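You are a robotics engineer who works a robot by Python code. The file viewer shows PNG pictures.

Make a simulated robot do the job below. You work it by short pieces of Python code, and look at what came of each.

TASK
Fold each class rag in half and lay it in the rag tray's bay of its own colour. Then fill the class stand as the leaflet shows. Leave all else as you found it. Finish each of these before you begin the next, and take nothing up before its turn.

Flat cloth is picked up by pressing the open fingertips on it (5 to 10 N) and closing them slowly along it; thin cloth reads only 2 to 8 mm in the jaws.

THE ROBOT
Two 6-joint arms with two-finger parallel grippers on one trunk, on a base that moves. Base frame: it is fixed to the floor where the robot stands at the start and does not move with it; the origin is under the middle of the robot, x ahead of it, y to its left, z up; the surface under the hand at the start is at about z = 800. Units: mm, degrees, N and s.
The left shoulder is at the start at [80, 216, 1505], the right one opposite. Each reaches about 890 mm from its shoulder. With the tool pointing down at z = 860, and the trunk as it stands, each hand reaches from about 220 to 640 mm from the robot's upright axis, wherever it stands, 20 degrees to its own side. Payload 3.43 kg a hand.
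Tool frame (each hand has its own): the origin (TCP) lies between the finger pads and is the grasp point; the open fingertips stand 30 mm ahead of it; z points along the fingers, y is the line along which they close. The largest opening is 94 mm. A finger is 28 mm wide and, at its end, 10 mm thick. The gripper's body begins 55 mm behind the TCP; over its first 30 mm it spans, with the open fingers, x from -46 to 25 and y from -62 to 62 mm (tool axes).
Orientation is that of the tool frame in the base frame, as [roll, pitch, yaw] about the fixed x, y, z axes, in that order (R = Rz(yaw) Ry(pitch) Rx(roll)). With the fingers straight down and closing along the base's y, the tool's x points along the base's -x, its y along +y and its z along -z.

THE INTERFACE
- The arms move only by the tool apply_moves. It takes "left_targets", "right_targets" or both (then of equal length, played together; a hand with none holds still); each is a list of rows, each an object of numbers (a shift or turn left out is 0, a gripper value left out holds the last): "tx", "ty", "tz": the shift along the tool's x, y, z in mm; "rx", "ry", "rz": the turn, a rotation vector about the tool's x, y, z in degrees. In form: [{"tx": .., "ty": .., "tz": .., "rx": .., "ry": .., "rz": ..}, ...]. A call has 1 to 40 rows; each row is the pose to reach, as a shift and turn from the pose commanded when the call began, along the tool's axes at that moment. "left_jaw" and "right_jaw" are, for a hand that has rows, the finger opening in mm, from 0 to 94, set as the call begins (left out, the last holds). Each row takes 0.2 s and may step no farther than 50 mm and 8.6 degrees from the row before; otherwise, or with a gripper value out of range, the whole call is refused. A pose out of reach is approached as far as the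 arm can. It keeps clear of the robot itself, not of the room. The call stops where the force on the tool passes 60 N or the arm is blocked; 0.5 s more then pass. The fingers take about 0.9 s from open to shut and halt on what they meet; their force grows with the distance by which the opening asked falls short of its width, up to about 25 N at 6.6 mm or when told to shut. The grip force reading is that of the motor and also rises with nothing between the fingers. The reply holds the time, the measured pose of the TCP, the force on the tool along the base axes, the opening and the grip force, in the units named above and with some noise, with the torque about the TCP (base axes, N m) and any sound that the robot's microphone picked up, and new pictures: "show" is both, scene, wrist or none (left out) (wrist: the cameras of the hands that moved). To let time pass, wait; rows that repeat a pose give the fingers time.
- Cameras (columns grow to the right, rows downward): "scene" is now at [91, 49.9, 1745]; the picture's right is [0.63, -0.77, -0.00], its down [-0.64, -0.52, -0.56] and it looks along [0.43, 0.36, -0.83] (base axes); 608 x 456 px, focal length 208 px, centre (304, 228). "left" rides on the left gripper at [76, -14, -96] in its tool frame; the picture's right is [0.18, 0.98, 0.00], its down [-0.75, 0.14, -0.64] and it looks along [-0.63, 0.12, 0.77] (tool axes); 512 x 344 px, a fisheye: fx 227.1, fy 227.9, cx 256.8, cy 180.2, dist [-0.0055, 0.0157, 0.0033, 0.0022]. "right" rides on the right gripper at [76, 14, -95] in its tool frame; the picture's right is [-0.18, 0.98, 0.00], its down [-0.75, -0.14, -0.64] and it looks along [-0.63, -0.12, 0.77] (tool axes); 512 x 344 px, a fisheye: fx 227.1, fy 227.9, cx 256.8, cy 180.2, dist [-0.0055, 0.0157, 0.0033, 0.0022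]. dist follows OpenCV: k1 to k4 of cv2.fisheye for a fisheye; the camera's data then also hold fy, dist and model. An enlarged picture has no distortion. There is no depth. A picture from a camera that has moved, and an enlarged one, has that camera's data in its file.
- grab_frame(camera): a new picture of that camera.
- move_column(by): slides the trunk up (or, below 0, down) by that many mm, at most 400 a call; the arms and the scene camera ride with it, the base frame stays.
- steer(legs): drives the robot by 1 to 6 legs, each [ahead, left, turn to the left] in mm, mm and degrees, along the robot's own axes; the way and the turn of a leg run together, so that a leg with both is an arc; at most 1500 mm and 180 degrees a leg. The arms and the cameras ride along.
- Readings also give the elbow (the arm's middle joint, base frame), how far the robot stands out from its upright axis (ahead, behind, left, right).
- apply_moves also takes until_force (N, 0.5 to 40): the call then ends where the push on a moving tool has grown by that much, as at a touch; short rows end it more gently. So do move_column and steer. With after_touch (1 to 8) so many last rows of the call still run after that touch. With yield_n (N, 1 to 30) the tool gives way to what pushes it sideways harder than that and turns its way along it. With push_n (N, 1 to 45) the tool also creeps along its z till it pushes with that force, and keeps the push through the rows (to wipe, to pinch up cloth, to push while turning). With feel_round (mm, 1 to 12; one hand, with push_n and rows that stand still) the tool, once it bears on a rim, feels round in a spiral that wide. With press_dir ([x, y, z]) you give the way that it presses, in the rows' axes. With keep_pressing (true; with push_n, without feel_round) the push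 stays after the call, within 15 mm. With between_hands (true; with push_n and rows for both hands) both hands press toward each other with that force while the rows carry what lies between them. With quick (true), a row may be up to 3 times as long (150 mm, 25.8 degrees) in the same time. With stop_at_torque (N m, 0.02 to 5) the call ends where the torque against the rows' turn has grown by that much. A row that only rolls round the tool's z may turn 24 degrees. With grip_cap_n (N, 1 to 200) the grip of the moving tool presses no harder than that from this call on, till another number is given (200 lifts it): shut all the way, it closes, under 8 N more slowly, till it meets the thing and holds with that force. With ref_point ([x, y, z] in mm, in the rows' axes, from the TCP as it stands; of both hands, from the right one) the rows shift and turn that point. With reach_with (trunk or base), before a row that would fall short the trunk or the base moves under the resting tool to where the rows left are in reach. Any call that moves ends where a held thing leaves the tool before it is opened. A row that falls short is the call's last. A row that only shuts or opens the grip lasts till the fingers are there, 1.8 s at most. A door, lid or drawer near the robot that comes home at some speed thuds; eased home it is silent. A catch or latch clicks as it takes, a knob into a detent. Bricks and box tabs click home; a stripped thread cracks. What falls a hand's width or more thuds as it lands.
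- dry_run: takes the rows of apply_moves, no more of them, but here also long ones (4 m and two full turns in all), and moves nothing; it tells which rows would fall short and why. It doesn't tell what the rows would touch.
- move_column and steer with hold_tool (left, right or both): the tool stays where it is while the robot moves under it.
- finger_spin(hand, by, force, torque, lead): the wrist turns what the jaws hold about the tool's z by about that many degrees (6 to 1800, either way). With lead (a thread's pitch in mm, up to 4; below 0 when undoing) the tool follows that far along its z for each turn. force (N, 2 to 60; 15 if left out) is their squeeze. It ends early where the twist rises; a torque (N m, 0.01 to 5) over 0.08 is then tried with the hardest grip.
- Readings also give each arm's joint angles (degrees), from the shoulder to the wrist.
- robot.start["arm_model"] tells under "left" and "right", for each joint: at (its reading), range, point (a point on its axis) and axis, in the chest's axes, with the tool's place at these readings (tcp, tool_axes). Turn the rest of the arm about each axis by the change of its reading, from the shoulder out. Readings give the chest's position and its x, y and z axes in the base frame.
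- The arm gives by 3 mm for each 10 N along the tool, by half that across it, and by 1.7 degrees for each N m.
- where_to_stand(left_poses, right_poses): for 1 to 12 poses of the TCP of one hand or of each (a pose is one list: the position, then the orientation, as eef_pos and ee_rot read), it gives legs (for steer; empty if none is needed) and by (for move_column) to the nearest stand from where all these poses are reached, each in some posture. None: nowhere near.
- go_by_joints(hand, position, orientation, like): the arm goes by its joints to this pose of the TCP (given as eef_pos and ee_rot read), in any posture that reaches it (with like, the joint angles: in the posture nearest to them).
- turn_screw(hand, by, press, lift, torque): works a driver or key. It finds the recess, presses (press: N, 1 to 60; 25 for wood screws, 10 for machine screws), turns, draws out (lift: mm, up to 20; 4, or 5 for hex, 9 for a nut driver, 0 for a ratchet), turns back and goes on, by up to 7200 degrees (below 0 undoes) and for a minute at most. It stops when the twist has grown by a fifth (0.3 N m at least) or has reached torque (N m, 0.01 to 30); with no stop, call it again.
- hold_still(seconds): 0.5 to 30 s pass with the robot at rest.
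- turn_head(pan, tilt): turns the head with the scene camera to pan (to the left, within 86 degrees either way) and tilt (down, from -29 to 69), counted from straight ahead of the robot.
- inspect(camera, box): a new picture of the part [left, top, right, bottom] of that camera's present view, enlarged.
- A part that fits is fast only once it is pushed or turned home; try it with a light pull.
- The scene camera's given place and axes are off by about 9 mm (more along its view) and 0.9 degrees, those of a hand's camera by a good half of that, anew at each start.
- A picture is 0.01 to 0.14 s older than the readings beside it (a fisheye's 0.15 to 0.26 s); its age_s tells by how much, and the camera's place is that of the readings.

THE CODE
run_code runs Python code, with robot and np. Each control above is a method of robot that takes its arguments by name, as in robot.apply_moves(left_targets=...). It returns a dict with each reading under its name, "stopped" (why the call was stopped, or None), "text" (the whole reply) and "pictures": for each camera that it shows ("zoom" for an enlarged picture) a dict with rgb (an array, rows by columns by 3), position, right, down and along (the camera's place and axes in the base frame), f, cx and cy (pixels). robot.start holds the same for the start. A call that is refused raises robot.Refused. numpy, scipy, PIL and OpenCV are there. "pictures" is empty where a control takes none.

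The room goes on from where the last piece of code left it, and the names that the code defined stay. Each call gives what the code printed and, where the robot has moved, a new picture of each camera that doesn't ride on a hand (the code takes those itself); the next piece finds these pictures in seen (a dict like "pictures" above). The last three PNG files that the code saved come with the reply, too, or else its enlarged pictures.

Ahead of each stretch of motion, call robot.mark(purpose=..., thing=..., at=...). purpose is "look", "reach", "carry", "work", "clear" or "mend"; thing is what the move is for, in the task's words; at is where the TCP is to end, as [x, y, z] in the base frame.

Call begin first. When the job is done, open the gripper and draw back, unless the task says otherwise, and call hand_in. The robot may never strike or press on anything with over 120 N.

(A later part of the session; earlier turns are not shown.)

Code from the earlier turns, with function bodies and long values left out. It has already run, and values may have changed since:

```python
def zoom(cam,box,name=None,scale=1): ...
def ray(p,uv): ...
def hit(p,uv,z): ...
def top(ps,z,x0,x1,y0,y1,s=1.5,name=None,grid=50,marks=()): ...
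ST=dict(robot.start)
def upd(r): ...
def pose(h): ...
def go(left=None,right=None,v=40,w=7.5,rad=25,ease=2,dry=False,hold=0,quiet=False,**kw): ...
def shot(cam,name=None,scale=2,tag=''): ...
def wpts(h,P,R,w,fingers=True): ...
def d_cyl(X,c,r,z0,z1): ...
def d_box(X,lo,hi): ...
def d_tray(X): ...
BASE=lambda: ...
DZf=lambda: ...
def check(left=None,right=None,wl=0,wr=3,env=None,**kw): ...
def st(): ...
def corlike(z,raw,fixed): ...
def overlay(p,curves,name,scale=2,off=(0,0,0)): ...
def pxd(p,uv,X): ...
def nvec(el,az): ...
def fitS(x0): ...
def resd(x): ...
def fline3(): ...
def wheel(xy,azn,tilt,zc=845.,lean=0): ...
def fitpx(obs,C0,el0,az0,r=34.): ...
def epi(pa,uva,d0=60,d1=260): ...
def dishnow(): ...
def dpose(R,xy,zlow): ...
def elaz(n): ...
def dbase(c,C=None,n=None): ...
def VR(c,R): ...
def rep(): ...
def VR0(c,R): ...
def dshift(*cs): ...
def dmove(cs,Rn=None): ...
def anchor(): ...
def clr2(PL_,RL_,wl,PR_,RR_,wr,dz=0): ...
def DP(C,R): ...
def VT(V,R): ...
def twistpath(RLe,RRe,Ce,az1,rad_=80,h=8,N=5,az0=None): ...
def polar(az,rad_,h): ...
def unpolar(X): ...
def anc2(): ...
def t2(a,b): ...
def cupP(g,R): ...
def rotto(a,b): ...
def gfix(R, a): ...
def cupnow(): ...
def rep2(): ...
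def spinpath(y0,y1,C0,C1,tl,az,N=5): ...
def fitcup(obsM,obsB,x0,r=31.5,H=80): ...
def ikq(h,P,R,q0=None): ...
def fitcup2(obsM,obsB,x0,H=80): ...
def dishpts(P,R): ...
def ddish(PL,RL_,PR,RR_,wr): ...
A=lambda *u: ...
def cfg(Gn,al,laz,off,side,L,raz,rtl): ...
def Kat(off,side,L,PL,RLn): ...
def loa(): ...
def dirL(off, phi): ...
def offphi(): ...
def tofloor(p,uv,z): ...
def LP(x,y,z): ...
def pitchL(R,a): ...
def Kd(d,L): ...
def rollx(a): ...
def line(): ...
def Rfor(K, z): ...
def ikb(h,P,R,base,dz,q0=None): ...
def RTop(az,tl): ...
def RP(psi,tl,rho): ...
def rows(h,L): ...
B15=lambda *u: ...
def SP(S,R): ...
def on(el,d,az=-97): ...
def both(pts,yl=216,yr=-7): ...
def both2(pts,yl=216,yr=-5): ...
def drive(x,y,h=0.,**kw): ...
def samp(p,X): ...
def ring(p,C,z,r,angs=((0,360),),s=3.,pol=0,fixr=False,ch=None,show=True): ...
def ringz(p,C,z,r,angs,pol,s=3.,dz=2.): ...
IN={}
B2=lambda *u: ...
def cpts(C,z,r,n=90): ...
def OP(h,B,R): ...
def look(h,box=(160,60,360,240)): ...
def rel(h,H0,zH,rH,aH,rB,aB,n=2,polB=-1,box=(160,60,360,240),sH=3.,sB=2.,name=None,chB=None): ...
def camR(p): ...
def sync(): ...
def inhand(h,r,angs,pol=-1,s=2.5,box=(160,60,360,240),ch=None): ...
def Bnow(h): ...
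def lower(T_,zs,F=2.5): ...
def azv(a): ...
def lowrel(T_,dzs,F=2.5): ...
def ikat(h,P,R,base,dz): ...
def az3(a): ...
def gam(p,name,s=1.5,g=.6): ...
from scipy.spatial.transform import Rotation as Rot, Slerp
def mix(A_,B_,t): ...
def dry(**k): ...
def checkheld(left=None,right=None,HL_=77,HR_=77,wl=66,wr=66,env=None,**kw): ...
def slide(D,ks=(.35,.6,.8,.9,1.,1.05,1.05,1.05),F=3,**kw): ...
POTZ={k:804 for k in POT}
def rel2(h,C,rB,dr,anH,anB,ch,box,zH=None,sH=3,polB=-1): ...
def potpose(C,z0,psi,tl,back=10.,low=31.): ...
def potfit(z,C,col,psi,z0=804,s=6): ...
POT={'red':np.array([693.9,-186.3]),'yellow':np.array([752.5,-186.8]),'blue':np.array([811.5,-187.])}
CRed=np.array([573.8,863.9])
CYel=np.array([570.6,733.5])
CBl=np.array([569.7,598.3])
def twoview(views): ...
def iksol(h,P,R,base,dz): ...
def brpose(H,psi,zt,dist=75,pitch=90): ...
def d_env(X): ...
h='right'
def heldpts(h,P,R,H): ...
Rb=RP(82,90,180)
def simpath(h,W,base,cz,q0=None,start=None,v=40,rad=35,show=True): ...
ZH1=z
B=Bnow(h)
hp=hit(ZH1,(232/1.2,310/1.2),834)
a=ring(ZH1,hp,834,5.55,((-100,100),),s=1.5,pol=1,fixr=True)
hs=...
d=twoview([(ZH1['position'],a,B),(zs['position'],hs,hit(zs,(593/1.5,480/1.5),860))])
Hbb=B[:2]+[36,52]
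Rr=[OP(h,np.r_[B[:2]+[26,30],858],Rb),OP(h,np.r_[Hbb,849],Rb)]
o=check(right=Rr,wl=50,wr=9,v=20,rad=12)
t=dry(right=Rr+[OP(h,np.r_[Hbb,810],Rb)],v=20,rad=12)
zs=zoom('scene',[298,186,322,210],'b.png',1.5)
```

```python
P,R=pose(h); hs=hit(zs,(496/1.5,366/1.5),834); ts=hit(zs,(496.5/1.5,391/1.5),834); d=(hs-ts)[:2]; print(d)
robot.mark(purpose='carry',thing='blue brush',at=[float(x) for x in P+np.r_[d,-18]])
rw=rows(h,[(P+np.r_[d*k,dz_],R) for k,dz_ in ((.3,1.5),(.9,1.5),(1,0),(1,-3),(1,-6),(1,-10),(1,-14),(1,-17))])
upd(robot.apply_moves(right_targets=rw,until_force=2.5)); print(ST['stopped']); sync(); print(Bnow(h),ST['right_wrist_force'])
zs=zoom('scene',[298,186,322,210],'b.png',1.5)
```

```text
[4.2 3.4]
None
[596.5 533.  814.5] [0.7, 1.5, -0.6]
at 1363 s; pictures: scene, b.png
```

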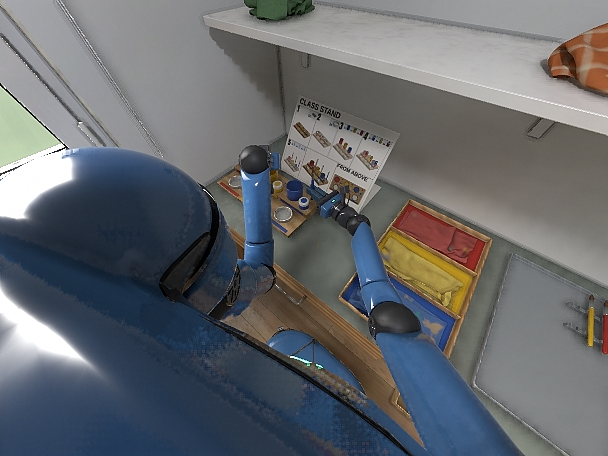

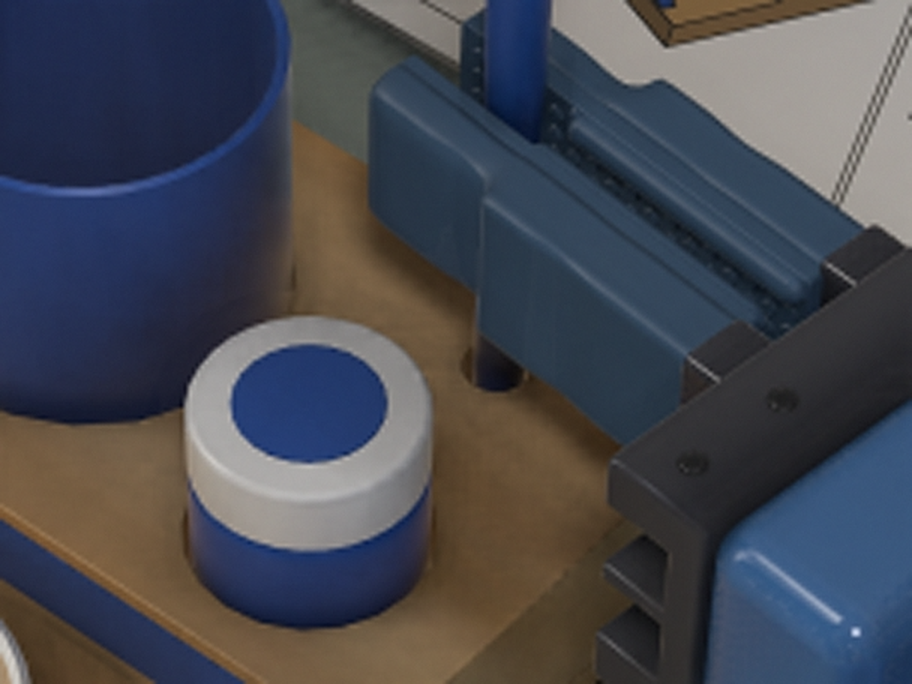

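```python
lowrel({h:(0,0.2)},[-3,-6,-9,-12,-14],F=2.5); sync(); print(Bnow(h))
zs=zoom('scene',[292,176,332,216],'b.png',1.5)
```

```text
stopped in row 5 (right hand): the force on the tool changed by as much as was asked; the commanded pose now lies on the row's line, as far along as the tool got [('right', array([595.2, 534.2, 802.8]), [-1.0, -1.5, 1.9])]
[595.5 533.8 801.4]
at 1365 s; pictures: scene, b.png
```

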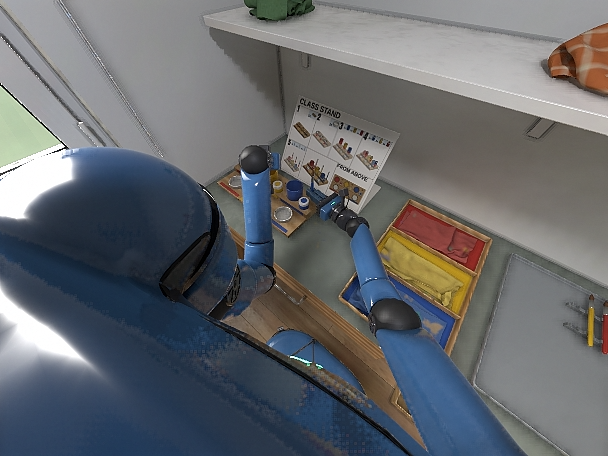

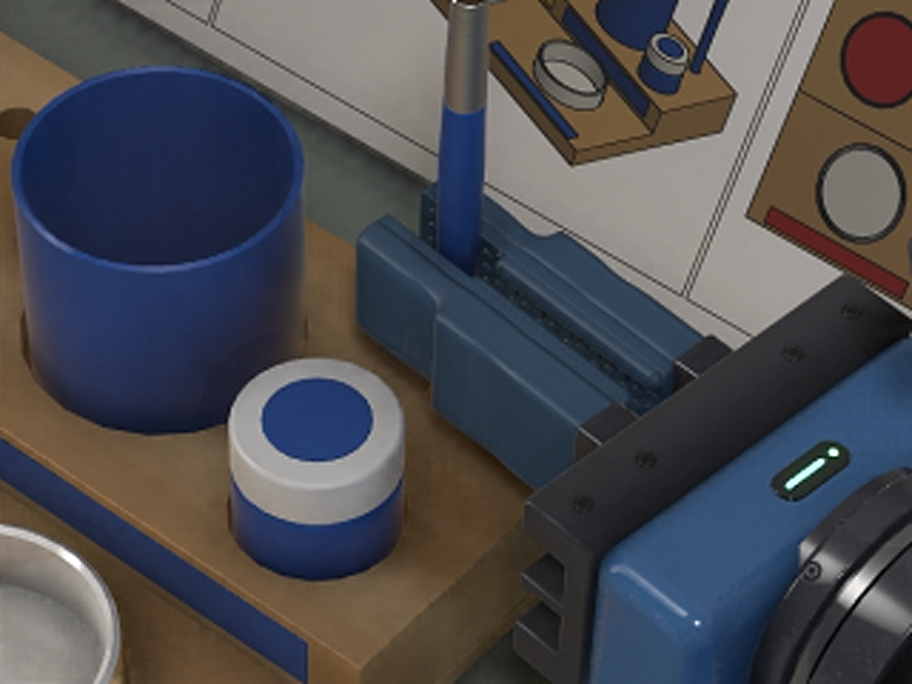

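```python
BRUP=[np.array([597.,533.])]; BRBOX=[((655,-370,800),(850,-320,821))]
PR,RR_=pose('right'); PL,RL_=pose('left'); cx,cy,cz=ST['chest position']
TB=np.array([53,-335.]); sh=np.r_[np.array([cx,cy])-TB,0]; print(sh)
HL=np.array([736,-358,880.]); RkL=RP(-0.9,0,180)
Rr=[(PR-45*RR_[:,2]+np.array([0,0,18.]),RR_),(np.array([590,335,945.]),RP(72,72,168)),(np.array([675,160,950.]),RP(48,46,118)),(np.array([725,10,935.]),RP(20,30,55)),(np.array([725,-85,915.]),RP(0,25,0))]
L=[(PL+np.array([0,-3,8.]),RL_),(np.array([570,620,1030.]),RP(30,52,25)),(np.array([610,440,1035.]),RP(14,48,70)),(np.array([700,230,975.]),RP(0,28,130)),(HL+sh,RkL)]
kw=dict(v=42,rad=30)
simpath('right',Rr,BASE(),1203,**kw); q,o_=simpath('left',L,BASE(),1203,**kw); print(o_[::2].round())
o=check(left=L,right=Rr,wl=24,wr=16,**kw); print(o.round()[:,:3].T)
print(dry(left=L,right=Rr,**kw))
```

```text
[ -1.8 475.7   0. ]
right rows 25 q min [ -41.   22.   43.    0. -105.   -1.] max [  1.  40. 104.  98. -42. 126.] end [   1.   35.   94.    0. -104.   -1.] maxstep 15.0 err 0.0 bench 12.0 at 10
left rows 31 q min [ -21.   17.   44.   -7. -112. -159.] max [ 38.  59. 135.   1. -92.  -2.] end [ -21.   59.   44.    0. -103. -159.] maxstep 10.0 err 0.0 bench 23.0 at 9
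[[  38.   17.  127.    0.  -92.   -2.    0.   37.]
 [  35.   20.  129.    1.  -97.  -12.    0.   31.]
 [  32.   23.  131.    1. -102.  -24.    0.   29.]
 [  27.   23.  133.    0. -104.  -36.    0.   25.]
 [  21.   22.  135.   -1. -106.  -47.    0.   23.]
 [  14.   23.  135.   -3. -109.  -58.    0.   23.]
 [   8.   25.  134.   -5. -111.  -70.    0.   27.]
 [   2.   26.  129.   -5. -111.  -80.    0.   31.]
 [  -3.   28.  124.   -5. -112.  -91.    0.   39.]
 [  -7.   31.  117.   -6. -112. -101.    0.   49.]
 [ -12.   35.  108.   -7. -112. -112.    0.   52.]
 [ -15.   39.   98.   -6. -112. -122.    0.   59.]
 [ -16.   42.   88.   -3. -112. -133.    0.   70.]
 [ -18.   47.   75.   -1. -110. -143.    0.   90.]
 [ -20.   54.   57.    0. -107. -154.    0.  125.]
 [ -21.   59.   44.    0. -103. -159.    0.  155.]]
rows 32 min envL,envR,arms,-ikL,-ikR [-21.   1.  79.  -0.  -0.] at [17  0 31 10  5]
[[ 60.  66.  72.  67.  61.  56.  45.  27.  10.   4.  20.  20.  14.   7.  -2. -11. -18. -21.  -2.  16.  -6. -11.   7.  28.  46.  66.  69.  57.  46.  35.  28.
   24.]
 [  1.  17.  20.  21.  37.  40.  33.  32.  45.  65.  86.  86.  87.  86.  85.  84.  83.  82.  81.  78.  76.  74.  72.  70.  68.  65.  63.  61.  61.  60.  58.
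   57.]
 [123. 131. 143. 157. 174. 192. 202. 206. 204. 198. 194. 191. 188. 178. 168. 160. 152. 144. 136. 128. 121. 115. 111. 108. 100.  94.  89.  85.  84.  82.  80.
   79.]]
every row is in reach
at 1365 s; pictures: scene
```

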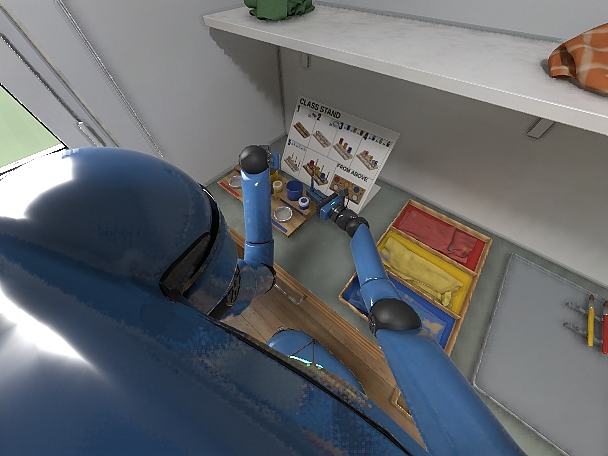

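```python
p=seen['scene']; cp=np.array(p['position'])
br=hit(p,(358,213),800); bl=hit(p,(283,166),800); print(br,bl)
for uv,yy in (((401,134),br[1]),((299,96),bl[1])):
    d=ray(p,uv); print((cp+d*(yy-cp[1])/d[1]).round())
def d_leaf(X):
    n=np.array([np.cos(np.radians(14)),0,-np.sin(np.radians(14))]); a=-(X-np.array([666,0,800.]))@n
    D=np.c_[np.maximum(a,0),np.maximum(np.maximum(338-X[:,1],X[:,1]-768),0),np.maximum(X[:,2]-1110,0)]
    return np.linalg.norm(D,axis=1).min()
def d_env(X):
    d=[d_cyl(X,CBl,32,800,885),d_cyl(X,CYel,32,800,885),d_cyl(X,CRed,32,800,885),d_tray(X),d_box(X,(600,-1000,1268),(900,900,1400)),X[:,2].min()-804,
       d_box(X,(422,495,800),(530,917,830)),d_box(X,(525,495,800),(627,917,834)),d_leaf(X),946-X[:,1].max(),895-X[:,0].max(),
       d_box(X,(820,25,1125),(900,75,1270)),d_box(X,(740,25,1185),(900,75,1270)),d_box(X,(660,25,1235),(900,75,1270))]
    d+=[d_cyl(X,POT[k],19,800,POTZ[k]+59) for k in POT]+[d_box(X,*b) for b in BRBOX]+[d_cyl(X,c,(6 if X[:,2].min()<880 else 14),800,978) for c in BRUP]
    return min(d)
L=[(PL+np.array([-4,-5,8.]),RL_),(np.array([535,610,1025.]),RP(30,56,22)),(np.array([570,420,1030.]),RP(12,54,62)),(np.array([680,190,975.]),RP(-2,30,122)),(HL+sh,RkL)]
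q,o_=simpath('left',L,BASE(),1203,**kw)
o=check(left=L,right=Rr,wl=24,wr=16,**kw); print(o.round()[:,:3].T)
print(dry(left=L,right=Rr,**kw))
```

```text
[670.4 347.4 800. ] [691.2 764.4 800. ]
[ 838.  347. 1052.]
[ 816.  764. 1060.]
left rows 31 q min [ -21.   14.   44.   -9. -111. -159.] max [ 38.  59. 145.   3. -92.  -2.] end [ -21.   59.   44.    0. -103. -159.] maxstep 10.0 err 0.0 bench 17.0 at 13
rows 32 min envL,envR,arms,-ikL,-ikR [24.  1. 69. -0. -0.] at [31  0 26  6  5]
[[ 61.  67.  74.  77.  71.  61.  39.  25.  25.  34.  46.  66.  89.  95.  82.  70.  61.  55.  64.  83.  77.  71.  73.  73.  80.  74.  64.  54.  44.  34.  27.
   24.]
 [  1.  17.  41.  53.  76.  74.  65.  67.  74.  86.  86.  86.  86.  85.  84.  83.  82.  81.  79.  76.  74.  73.  71.  68.  66.  64.  62.  61.  61.  59.  58.
   57.]
 [123. 131. 144. 159. 178. 195. 201. 203. 196. 190. 185. 181. 173. 162. 150. 139. 127. 114. 101.  90.  80.  73.  73.  74.  71.  70.  69.  71.  74.  77.  79.
   79.]]
every row is in reach
at 1365 s; pictures: scene
```

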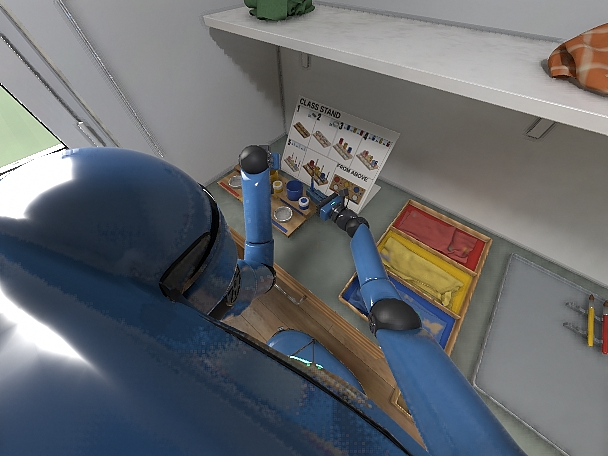

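```python
HL=np.array([736,-358,888.])
L=[(PL+np.array([-2,-5,10.]),RL_),(np.array([548,615,1040.]),RP(30,55,22)),(np.array([595,420,1042.]),RP(12,53,62)),(np.array([690,195,980.]),RP(-2,30,122)),(HL+sh,RkL)]
q,o_=simpath('left',L,BASE(),1203,**kw); assert o_[:,7].min()>15
o=check(left=L,right=Rr,wl=24,wr=16,**kw); print(o.round()[:,0]); assert o[:,0].min()>24 and o[1:,1].min()>15 and o[:,2].min()>50
t=dry(left=L,right=Rr,**kw); assert 'every row' in t
robot.mark(purpose='clear',thing='blue brush',at=[float(x) for x in Rr[0][0]])
upd(robot.apply_moves(right_targets=[{}],right_jaw=16)); st()
zs=zoom('scene',[290,160,340,220],'a.png',1.2)
```

```text
left rows 31 q min [ -21.   17.   45.   -9. -111. -159.] max [ 38.  59. 141.   2. -92.  -2.] end [ -21.   59.   45.    0. -104. -159.] maxstep 9.0 err 0.0 bench 18.0 at 10
rows 32 min envL,envR,arms,-ikL,-ikR [26.  1. 73. -0. -0.] at [ 8  0 26 16  5]
[61. 69. 72. 76. 74. 64. 43. 28. 26. 35. 53. 74. 87. 75. 64. 53. 45. 41. 55. 74. 66. 63. 68. 67. 76. 80. 70. 61. 51. 41. 35. 32.]
t 1365.7 None | L tip [561.4 691.9 951.8] F [0.1, 0.5, 0.5] w 50.0 | R tip [597.8 546.2 870.5] F [-0.3, -0.1, 0.1] w 15.8
at 1366 s; pictures: scene, a.png
```

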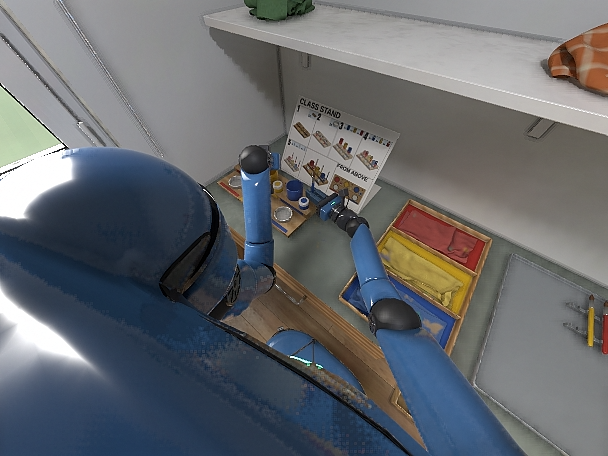

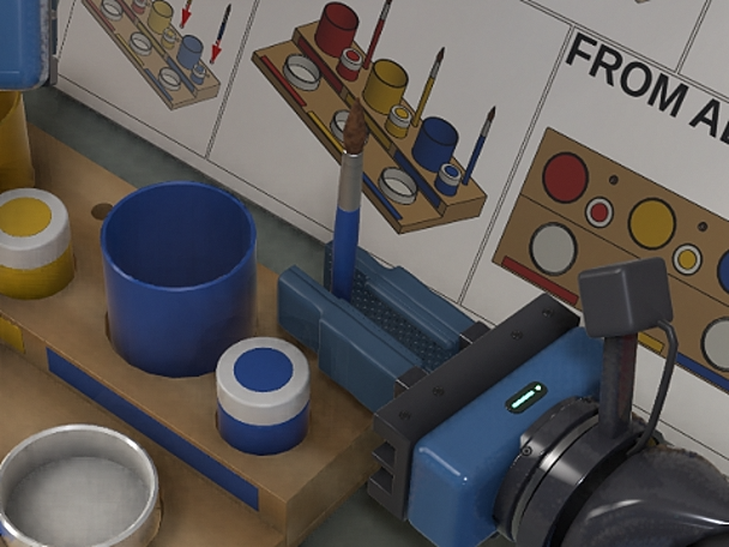

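```python
robot.mark(purpose='reach',thing='red brush',at=[float(x) for x in HL])
go(left=L,right=Rr,left_jaw=22,**kw); sync(); st()
print(pose('left')[0]-L[-1][0],pose('right')[0]-Rr[-1][0],ST['stands out'])
zs=zoom('scene',[215,130,345,250],'a.png',1.5); shot('right','b.png',2); shot('left','c.png',2)
```

```text
t 1372.6 stopped: None chest [  51.5  140.6 1203.1]
  left [733.5 118.1 889.4] [180.    0.   -0.9] F [ 0.2 -0.1 -0.7] w 22.0 g 0.1 q [ -22.   59.   46.    0. -105. -159.]
  right [728.4 -87.8 915.4] [179.8  25.1 180. ] F [-0.1 -0.5 -0.4] w 15.8 g 0.1 q [   1.   35.   94.    1. -104.   -1.]
  > left joints allow a turn about the tool's z of: [10.0, -330.0]
  > right joints allow a turn about the tool's z of: [170.0, -170.0]
t 1372.6 None | L tip [733.3 118.8 859.5] F [0.2, -0.1, -0.7] w 22.0 | R tip [740.7 -88.1 887.5] F [-0.1, -0.5, -0.4] w 15.8
[-0.9  1.   1.5] [ 3.  -3.3 -0.4] [786.0, 376.0, 363.0, 338.0]
at 1373 s; pictures: scene, a.png, b.png, c.png
```

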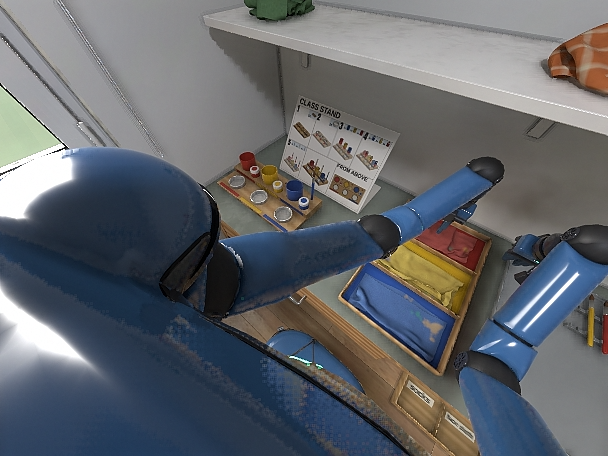

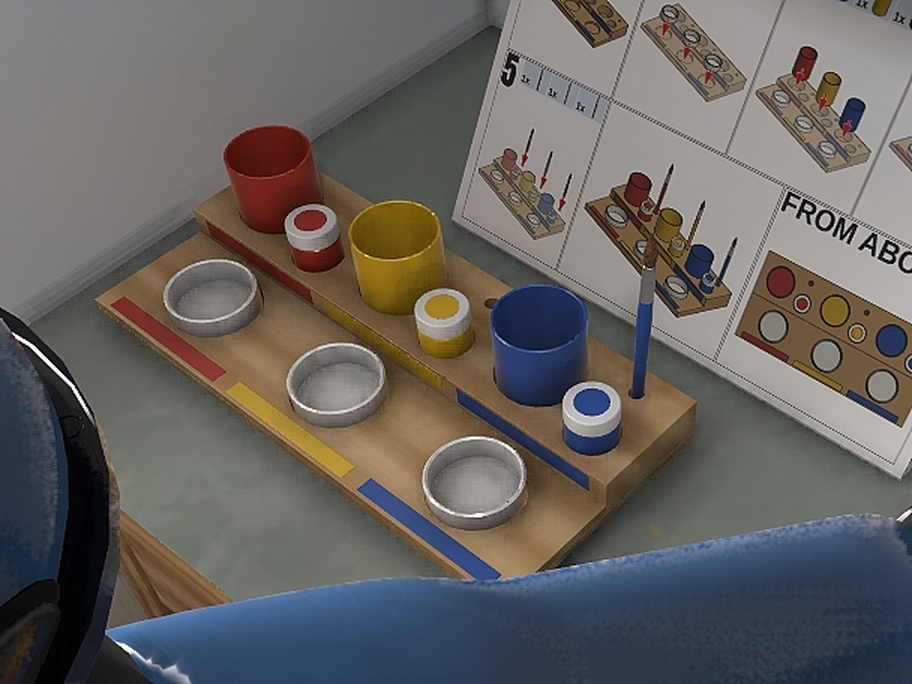

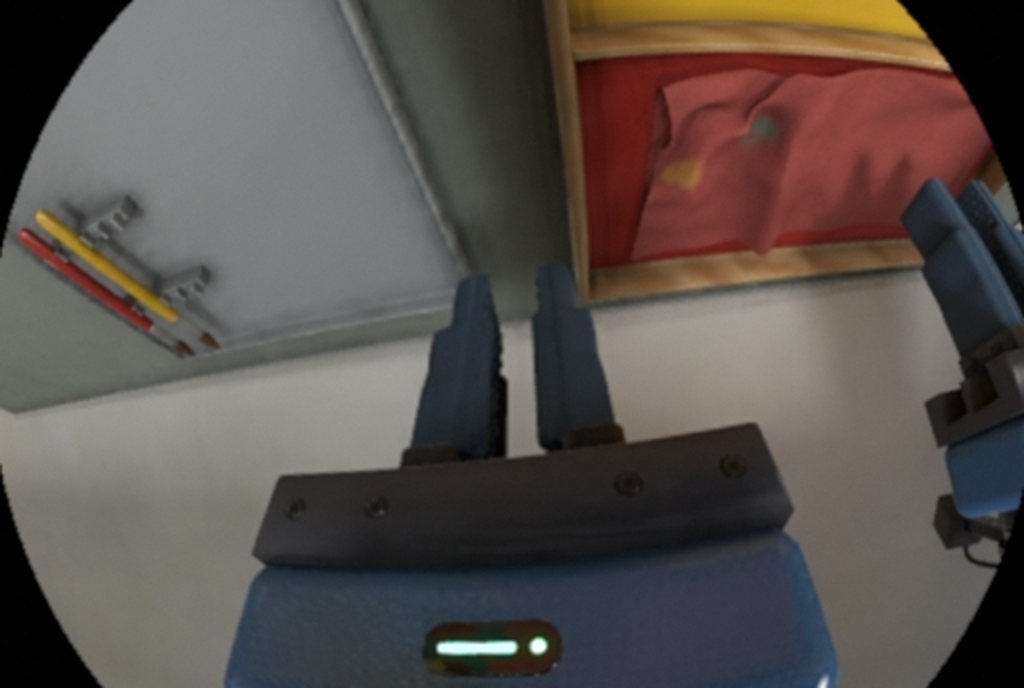

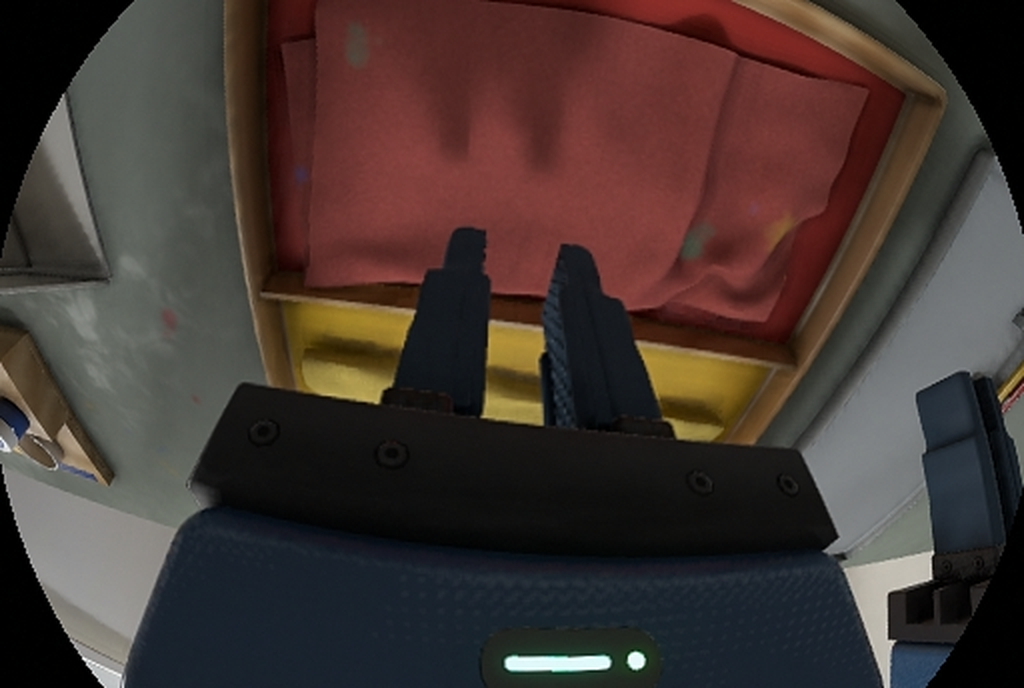

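```python
def campose(h,P,R):
    p=dict(robot.grab_frame(camera=h)['pictures'][h]); P0,R0=pose(h)
    for k in ('right','down','along'): p[k]=R@(R0.T@np.array(p[k]))
    p['position']=P+R@(R0.T@(np.array(p['position'])-P0)); return p
p=campose('left',np.array([489.4,-248.3,889.8]),RP(-78,11,0))
for uv in ((163,365),(215,388),(60,368),(210,420)): print(uv,hit(p,np.array(uv)/2,0).round())
p=campose('right',np.array([506,-481,971])-30*RP(-30,35,0)[:,2],RP(-30,35,0))
for uv in ((85,275),(80,20),(440,350)): print('bench end',hit(p,np.array(uv)/2,800).round())
```

```text
(163, 365) [ -561. -1975.     0.]
(215, 388) [ -284. -2029.     0.]
(60, 368) [-1468. -2435.     0.]
(210, 420) [ -380. -2397.     0.]
bench end [ 354. -942.  800.]
bench end [ 323. -608.  800.]
bench end [ 897. -930.  800.]
at 1373 s; pictures: none, as the robot has not moved
```

```python
bx,by,bh=ST['robot x, y, heading']; cx,cy,cz=ST['chest position']; print(bx,by,bh,ST['chest axes'])
robot.mark(purpose='reach',thing='red brush',at=[float(x) for x in HL])
drive(bx+1.5,by-476,bh); sync(); st()
z=look('left',(150,20,370,240)); ZBL1=z; gam(z,'b.png',1.5,.8); top([z],815.5,650,870,-395,-305,4,'a.png',10)
```

```text
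52.9 143.6 -0.2 [[1.0, -0.0026, -0.0003], [0.0026, 1.0, 0.0], [0.0003, 0.0, 1.0]]
base [51.7, -327.7, -0.4] chest [54.8, -329.8, 1203.1] stopped None t 1376.0 stands out [787.0, 375.0, 331.0, 331.0]
t 1376.0 None | L tip [ 738.3 -352.2  861.3] F [-0.4, -0.2, 0.6] w 22.0 | R tip [ 743.4 -557.3  887.6] F [-0.7, 0.4, -1.1] w 15.8
at 1376 s; pictures: scene, b.png, a.png
```

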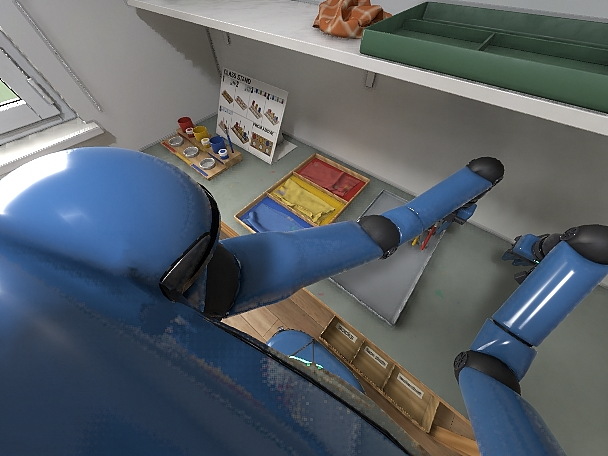

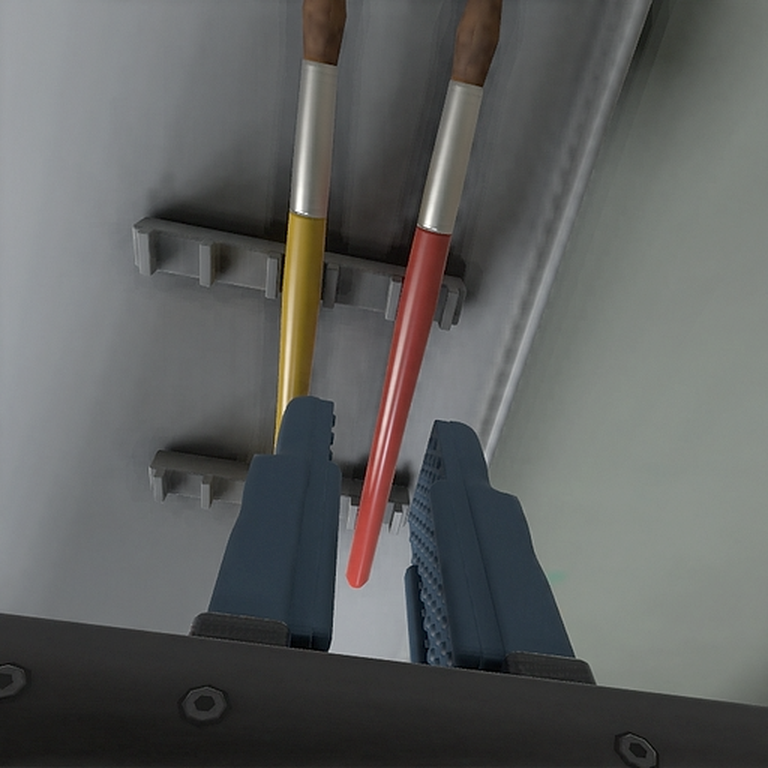

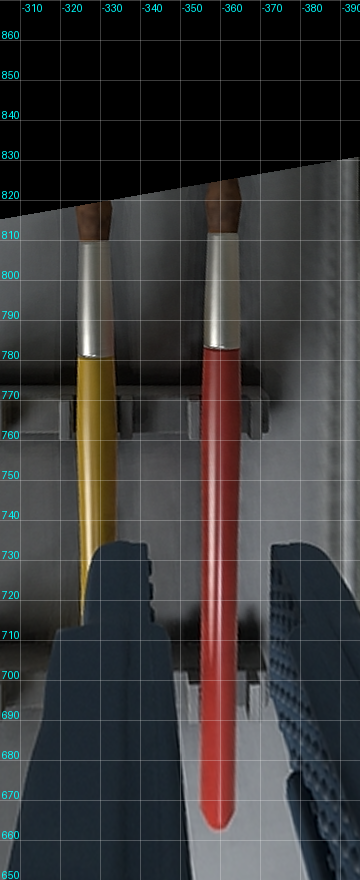

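```python
h='left'; RkL=RP(-0.5,0,180); G=np.array([744,-360.,862.])
L=[(G+np.array([-1,1,10.]),RkL),(G,RkL)]
q,o_=simpath(h,L+[(G-[0,0,28],RkL)],BASE(),1203,v=15,rad=8)
t=dry(left=L+[(G-[-1,0,30],RkL)],v=15,rad=8); print(t); assert 'every row' in t
robot.mark(purpose='reach',thing='red brush',at=[744.,-360.,836.])
go(left=L,v=15,rad=8,left_jaw=18.5); sync(); st()
z=look(h,(150,20,370,240)); ZBL2=z; top([z],815.5,650,830,-395,-305,5,'a.png',10)
```

```text
left rows 6 q min [ -22.   60.   30.    0. -104. -159.] max [ -21.   62.   44.    0.  -92. -159.] end [ -22.   62.   30.    0.  -92. -159.] maxstep 4.0 err 0.0 bench 175.0 at 0
every row is in reach
t 1377.2 stopped: None chest [  54.5 -329.2 1203.7]
  left [ 741.9 -360.1  860.2] [180.    0.   -0.7] F [-1.5 -0.4  0.2] w 18.7 g 0.1 q [ -22.   61.   36.    0.  -98. -159.]
  right [ 729.2 -556.3  915.4] [179.8  25.1 180. ] F [ 0.3 -0.2 -0.5] w 15.8 g 0.1 q [   1.   35.   94.    1. -104.   -1.]
  > left joints allow a turn about the tool's z of: [10.0, -330.0]
t 1377.2 None | L tip [ 741.7 -359.7  830.5] F [-1.5, -0.4, 0.2] w 18.7 | R tip [ 743.8 -557.3  887.8] F [0.3, -0.2, -0.5] w 15.8
at 1377 s; pictures: scene, a.png
```

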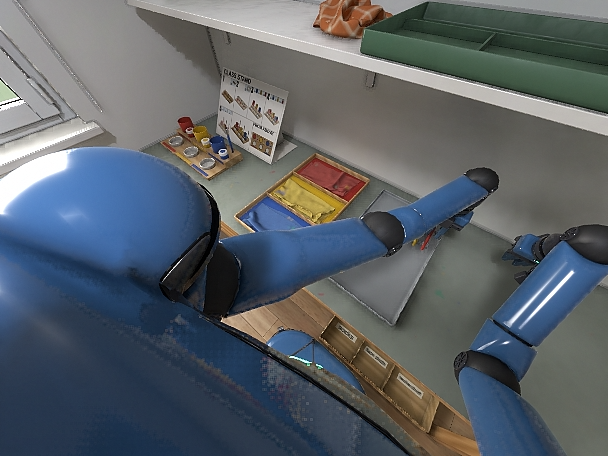

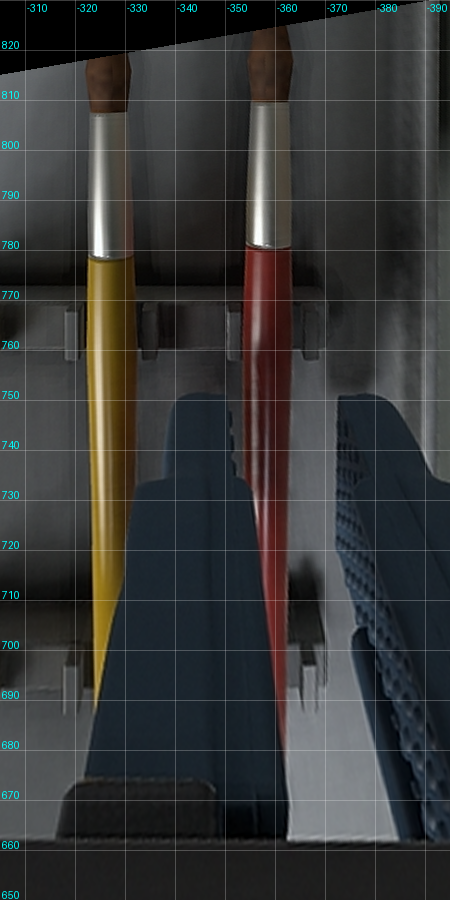

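```python
P,R=pose(h); print(P)
rw=rows(h,[(np.array([741.2,-358.3,zz]),RkL) for zz in (855,849,843,838.5,835.5)])
upd(robot.apply_moves(left_targets=rw,until_force=2.5)); print(ST['stopped']); sync(); st()
z=look(h,(150,20,370,240)); ZBL3=z; gam(z,'b.png',1.5,.8); top([z],815.5,650,830,-395,-305,5,'a.png',10)
```

```text
[ 741.7 -359.7  860.5]
None
t 1378.8 None | L tip [ 740.9 -357.3  806.5] F [0.4, -0.1, -0.5] w 18.7 | R tip [ 743.8 -557.2  887.8] F [0.0, 0.2, 0.6] w 15.8
at 1379 s; pictures: scene, b.png, a.png
```

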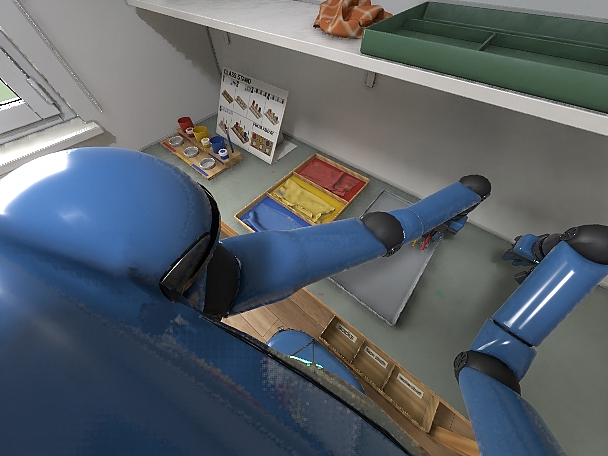

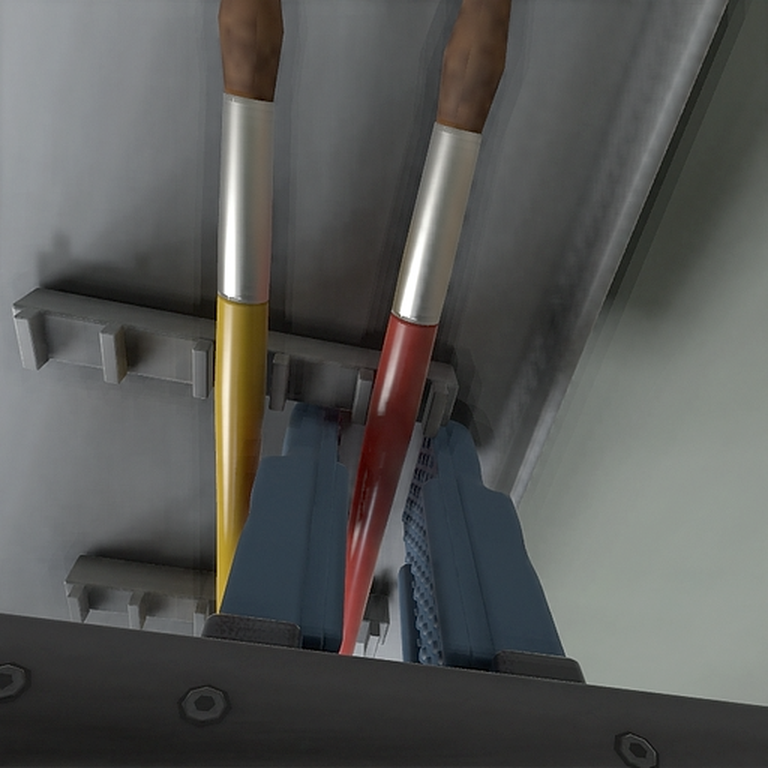

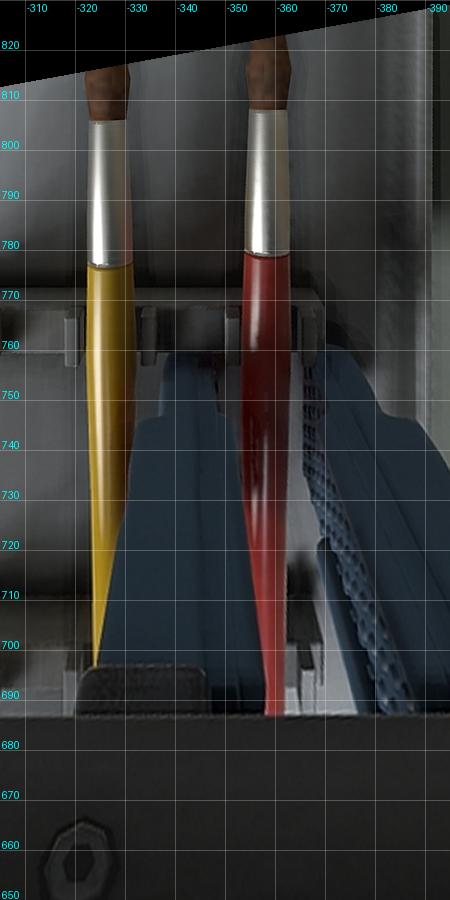

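```python
r=upd(robot.apply_moves(left_targets=[{}],left_jaw=0,grip_cap_n=22)); sync(); st(); print(ST['left_grip_force'],ST['left_ft_torque'],ST['left_joint angles'])
IN['left']=(np.array([-82.,0,20.]),np.array([1.,0,0]),4.6)
z=look(h,(150,20,370,240)); ZBL4=z; overlay(z,[(np.array([Bnow(h)+pose(h)[1][:,0]*k for k in np.arange(0,172,5.)]),'cyan')],'c.png',1.2)
# placing postures for candidate stands
def brp(h,H,psi,zt):
    R=RP(psi,90,180); return np.r_[H,zt]-R@IN[h][0],R
IN['right']=(np.array([-84.,0,19.]),np.array([1.,0,0]),4.6)
BH={'red':np.array([600.,800.]),'yellow':np.array([598.,667.])}
for b2 in ((-20,560,0),(-50,560,0),(-50,580,0)):
    print(b2,'L',iksol('left',*brp('left',BH['red'],9,806),b2,DZf()),'R',iksol('right',*brp('right',BH['yellow'],7,806),b2,DZf()))
for h_,col,psis in (('left','red',(4,7,10,13)),('right','yellow',(0,4,7))):
  for psi in psis:
    X=wpts(h_,*brp(h_,BH[col],psi,804),16); print(h_,psi,[round(d_cyl(X,c,32.5,800,885),1) for c in (CBl,CYel,CRed)],round(d_cyl(X,POT[col],19,800,866),1),round(d_box(X,(422,495,800),(530,917,830)),1),round(d_cyl(X,BRUP[0],14,800,978),1))
print(CBl,CYel,CRed,POT)
```

```text
t 1379.9 None | L tip [ 742.3 -356.4  806.3] F [-0.4, 0.7, 0.1] w 8.8 | R tip [ 743.8 -557.2  887.8] F [0.1, -0.6, -0.4] w 15.8
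22.5 [-0.03, 0.03, -0.01] [-21.8, 61.2, 0.0, 31.9, 0.0, -93.3, -158.3]
(-20, 560, 0) L [([-2, -5, 111, -36, -19, -145], [62, 775, 840]), ([-2, -5, 111, 144, 19, 35], [62, 775, 840])] R [([-43, 12, 90, -74, -38, -110], [143, 422, 858]), ([-43, 12, 90, 106, 38, 70], [143, 422, 858])]
(-50, 560, 0) L [([-2, -1, 106, -36, -18, -145], [62, 775, 841]), ([-2, -1, 106, 144, 18, 35], [62, 775, 841])] R [([-41, 16, 85, -74, -35, -109], [133, 433, 866]), ([-41, 16, 85, 106, 35, 71], [133, 433, 866])]
(-50, 580, 0) L [([-5, -1, 106, -44, -20, -138], [63, 793, 841]), ([-5, -1, 106, 136, 20, 42], [63, 793, 841])] R [([-39, 14, 88, -72, -33, -112], [127, 441, 861]), ([-39, 14, 88, 108, 33, 68], [127, 441, 861])]
left 4 [np.float64(108.0), np.float64(5.8), np.float64(7.2)] 5.0 6.0 197.0
left 7 [np.float64(103.5), np.float64(4.0), np.float64(8.1)] 5.0 6.0 192.5
left 10 [np.float64(99.3), np.float64(1.9), np.float64(9.1)] 5.0 6.0 188.1
left 13 [np.float64(95.2), np.float64(-0.9), np.float64(9.7)] 5.0 6.0 183.8
right 0 [np.float64(10.3), np.float64(8.1), np.float64(111.3)] 7.0 8.0 88.5
right 4 [np.float64(8.1), np.float64(9.8), np.float64(117.7)] 7.0 8.0 81.8
right 7 [np.float64(5.1), np.float64(10.9), np.float64(122.7)] 7.0 8.0 76.8
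[569.7 598.3] [570.6 733.5] [573.8 863.9] {'red': array([554.5, 801. ]), 'yellow': array([550. , 669.7]), 'blue': array([551. , 534.5])}
at 1380 s; pictures: scene, c.png
```

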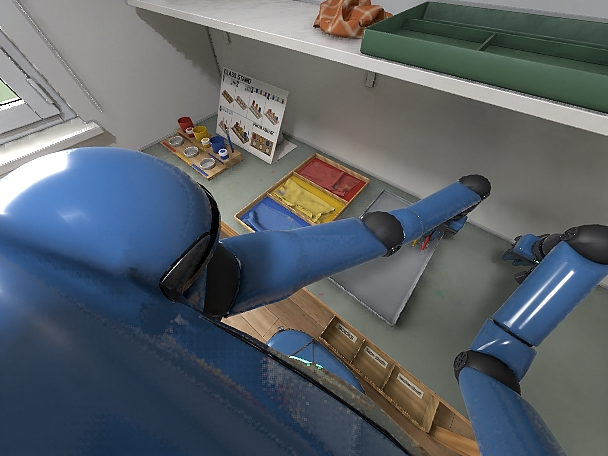

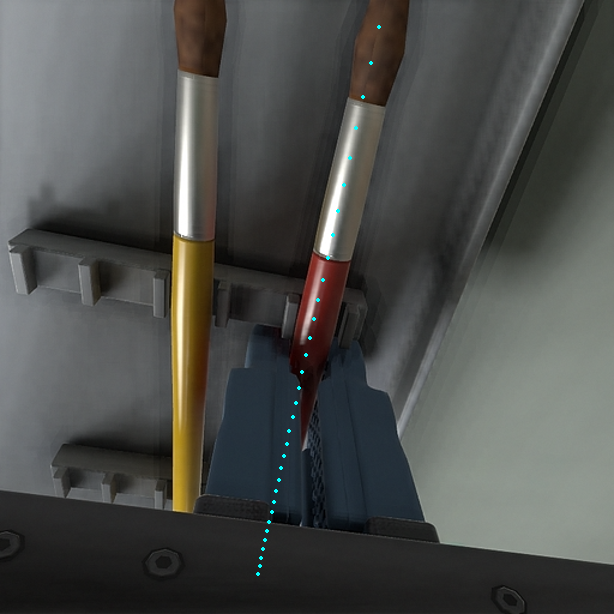

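```python
p=campose('right',np.array([586.9,513.4,918.4]),RP(82,90,180))
for uv in ((145,600),(120,652),(100,660),(60,530),(100,555),(160,575)): print(uv,hit(p,np.array(uv)/2,0).round(),hit(p,np.array(uv)/2,300).round())
p=campose('right',np.array([552.5,462.5,927.9]),RP(82,90,180))
for uv in ((157,595),(117,640),(130,555),(200,560)): print(uv,hit(p,np.array(uv)/2,0).round(),hit(p,np.array(uv)/2,300).round())
shot('left','a.png',2)
```

```text
(145, 600) [-758.  883.    0.] [-352.  742.  300.]
(120, 652) [-812.  696.    0.] [-390.  612.  300.]
(100, 660) [-909.  660.   -0.] [-457.  587.  300.]
(60, 530) [-1586.  1209.    -0.] [-930.  970.  300.]
(100, 555) [-1143.  1068.     0.] [-621.  871.  300.]
(160, 575) [-718.  977.   -0.] [-324.  808.  300.]
(157, 595) [-749.  856.   -0.] [-360.  709.  300.]
(117, 640) [-895.  687.    0.] [-462.  591.  300.]
(130, 555) [-984. 1018.    0.] [-525.  823.  300.]
(200, 560) [-582.  983.    0.] [-243.  798.  300.]
at 1380 s; pictures: a.png
```

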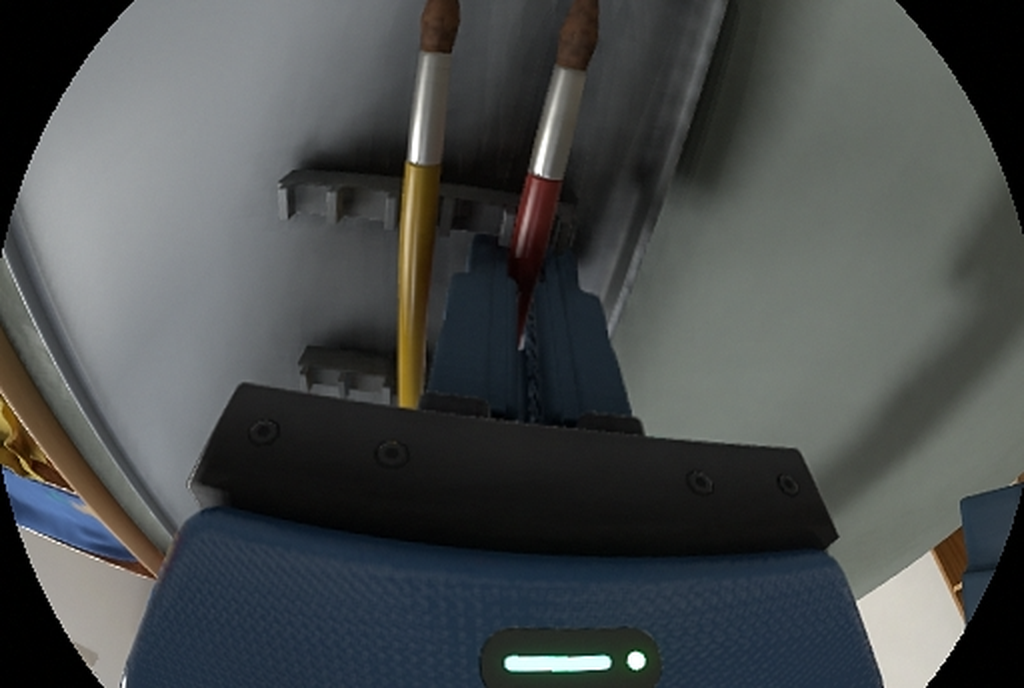

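```python
zs=zoom('scene',[0,40,160,180],'a.png',1.5)
```

```text
at 1380 s; pictures: a.png
```

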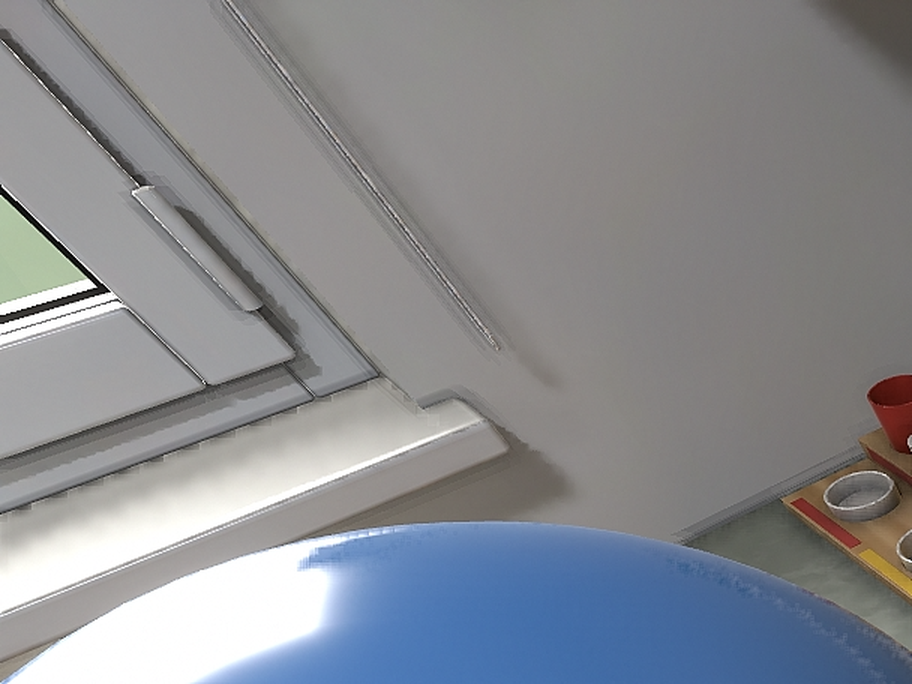

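```python
cp=np.array(zs['position']); d=ray(zs,(455/1.5,399/1.5)); Xb=cp+d*(950-cp[1])/d[1]; print('sill back',Xb.round(),'front',hit(zs,(487/1.5,420/1.5),Xb[2]).round(),'wall at bench',hit(zs,(690/1.5,538/1.5),800).round())
d=ray(zs,(497/1.5,348/1.5)); print('cord end',(cp+d*(925-cp[1])/d[1]).round())
cx,cy,cz=ST['chest position']; TB2=np.array([-30,570.]); sh2=np.r_[np.array([cx,cy])-TB2,0]; print(sh2)
# dry-run of the placing poses, shifted to the present stand
for h_,col,psi in (('left','red',6),('right','yellow',3)):
    Pp,Rp_=brp(h_,BH[col],psi,804)
    r=robot.where_to_stand(**{h_+'_poses':[[float(x) for x in np.r_[Pp+sh2,Rot.from_matrix(Rp_).as_euler('xyz',degrees=True)]],[float(x) for x in np.r_[Pp+sh2+[-60,0,60],Rot.from_matrix(Rp_).as_euler('xyz',degrees=True)]]]}); print(h_,r['text'][:200], iksol(h_,Pp,Rp_,(*TB2,0),DZf()))
```

```text
sill back [253. 950. 971.] front [257. 894. 971.] wall at bench [335. 926. 800.]
cord end [ 301.  925. 1003.]
[  84.5 -899.1    0. ]
left legs: []
by: 0.0 [([-2, -4, 109, -27, -17, -154], [60, 785, 840]), ([-2, -4, 109, 153, 17, 26], [60, 785, 840])]
right legs: [[0.0, 75.0, 0.0]]
by: 0.0 [([-43, 14, 87, -77, -41, -108], [141, 439, 861]), ([-43, 14, 87, 103, 41, 72], [141, 439, 861])]
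at 1380 s; pictures: scene
```

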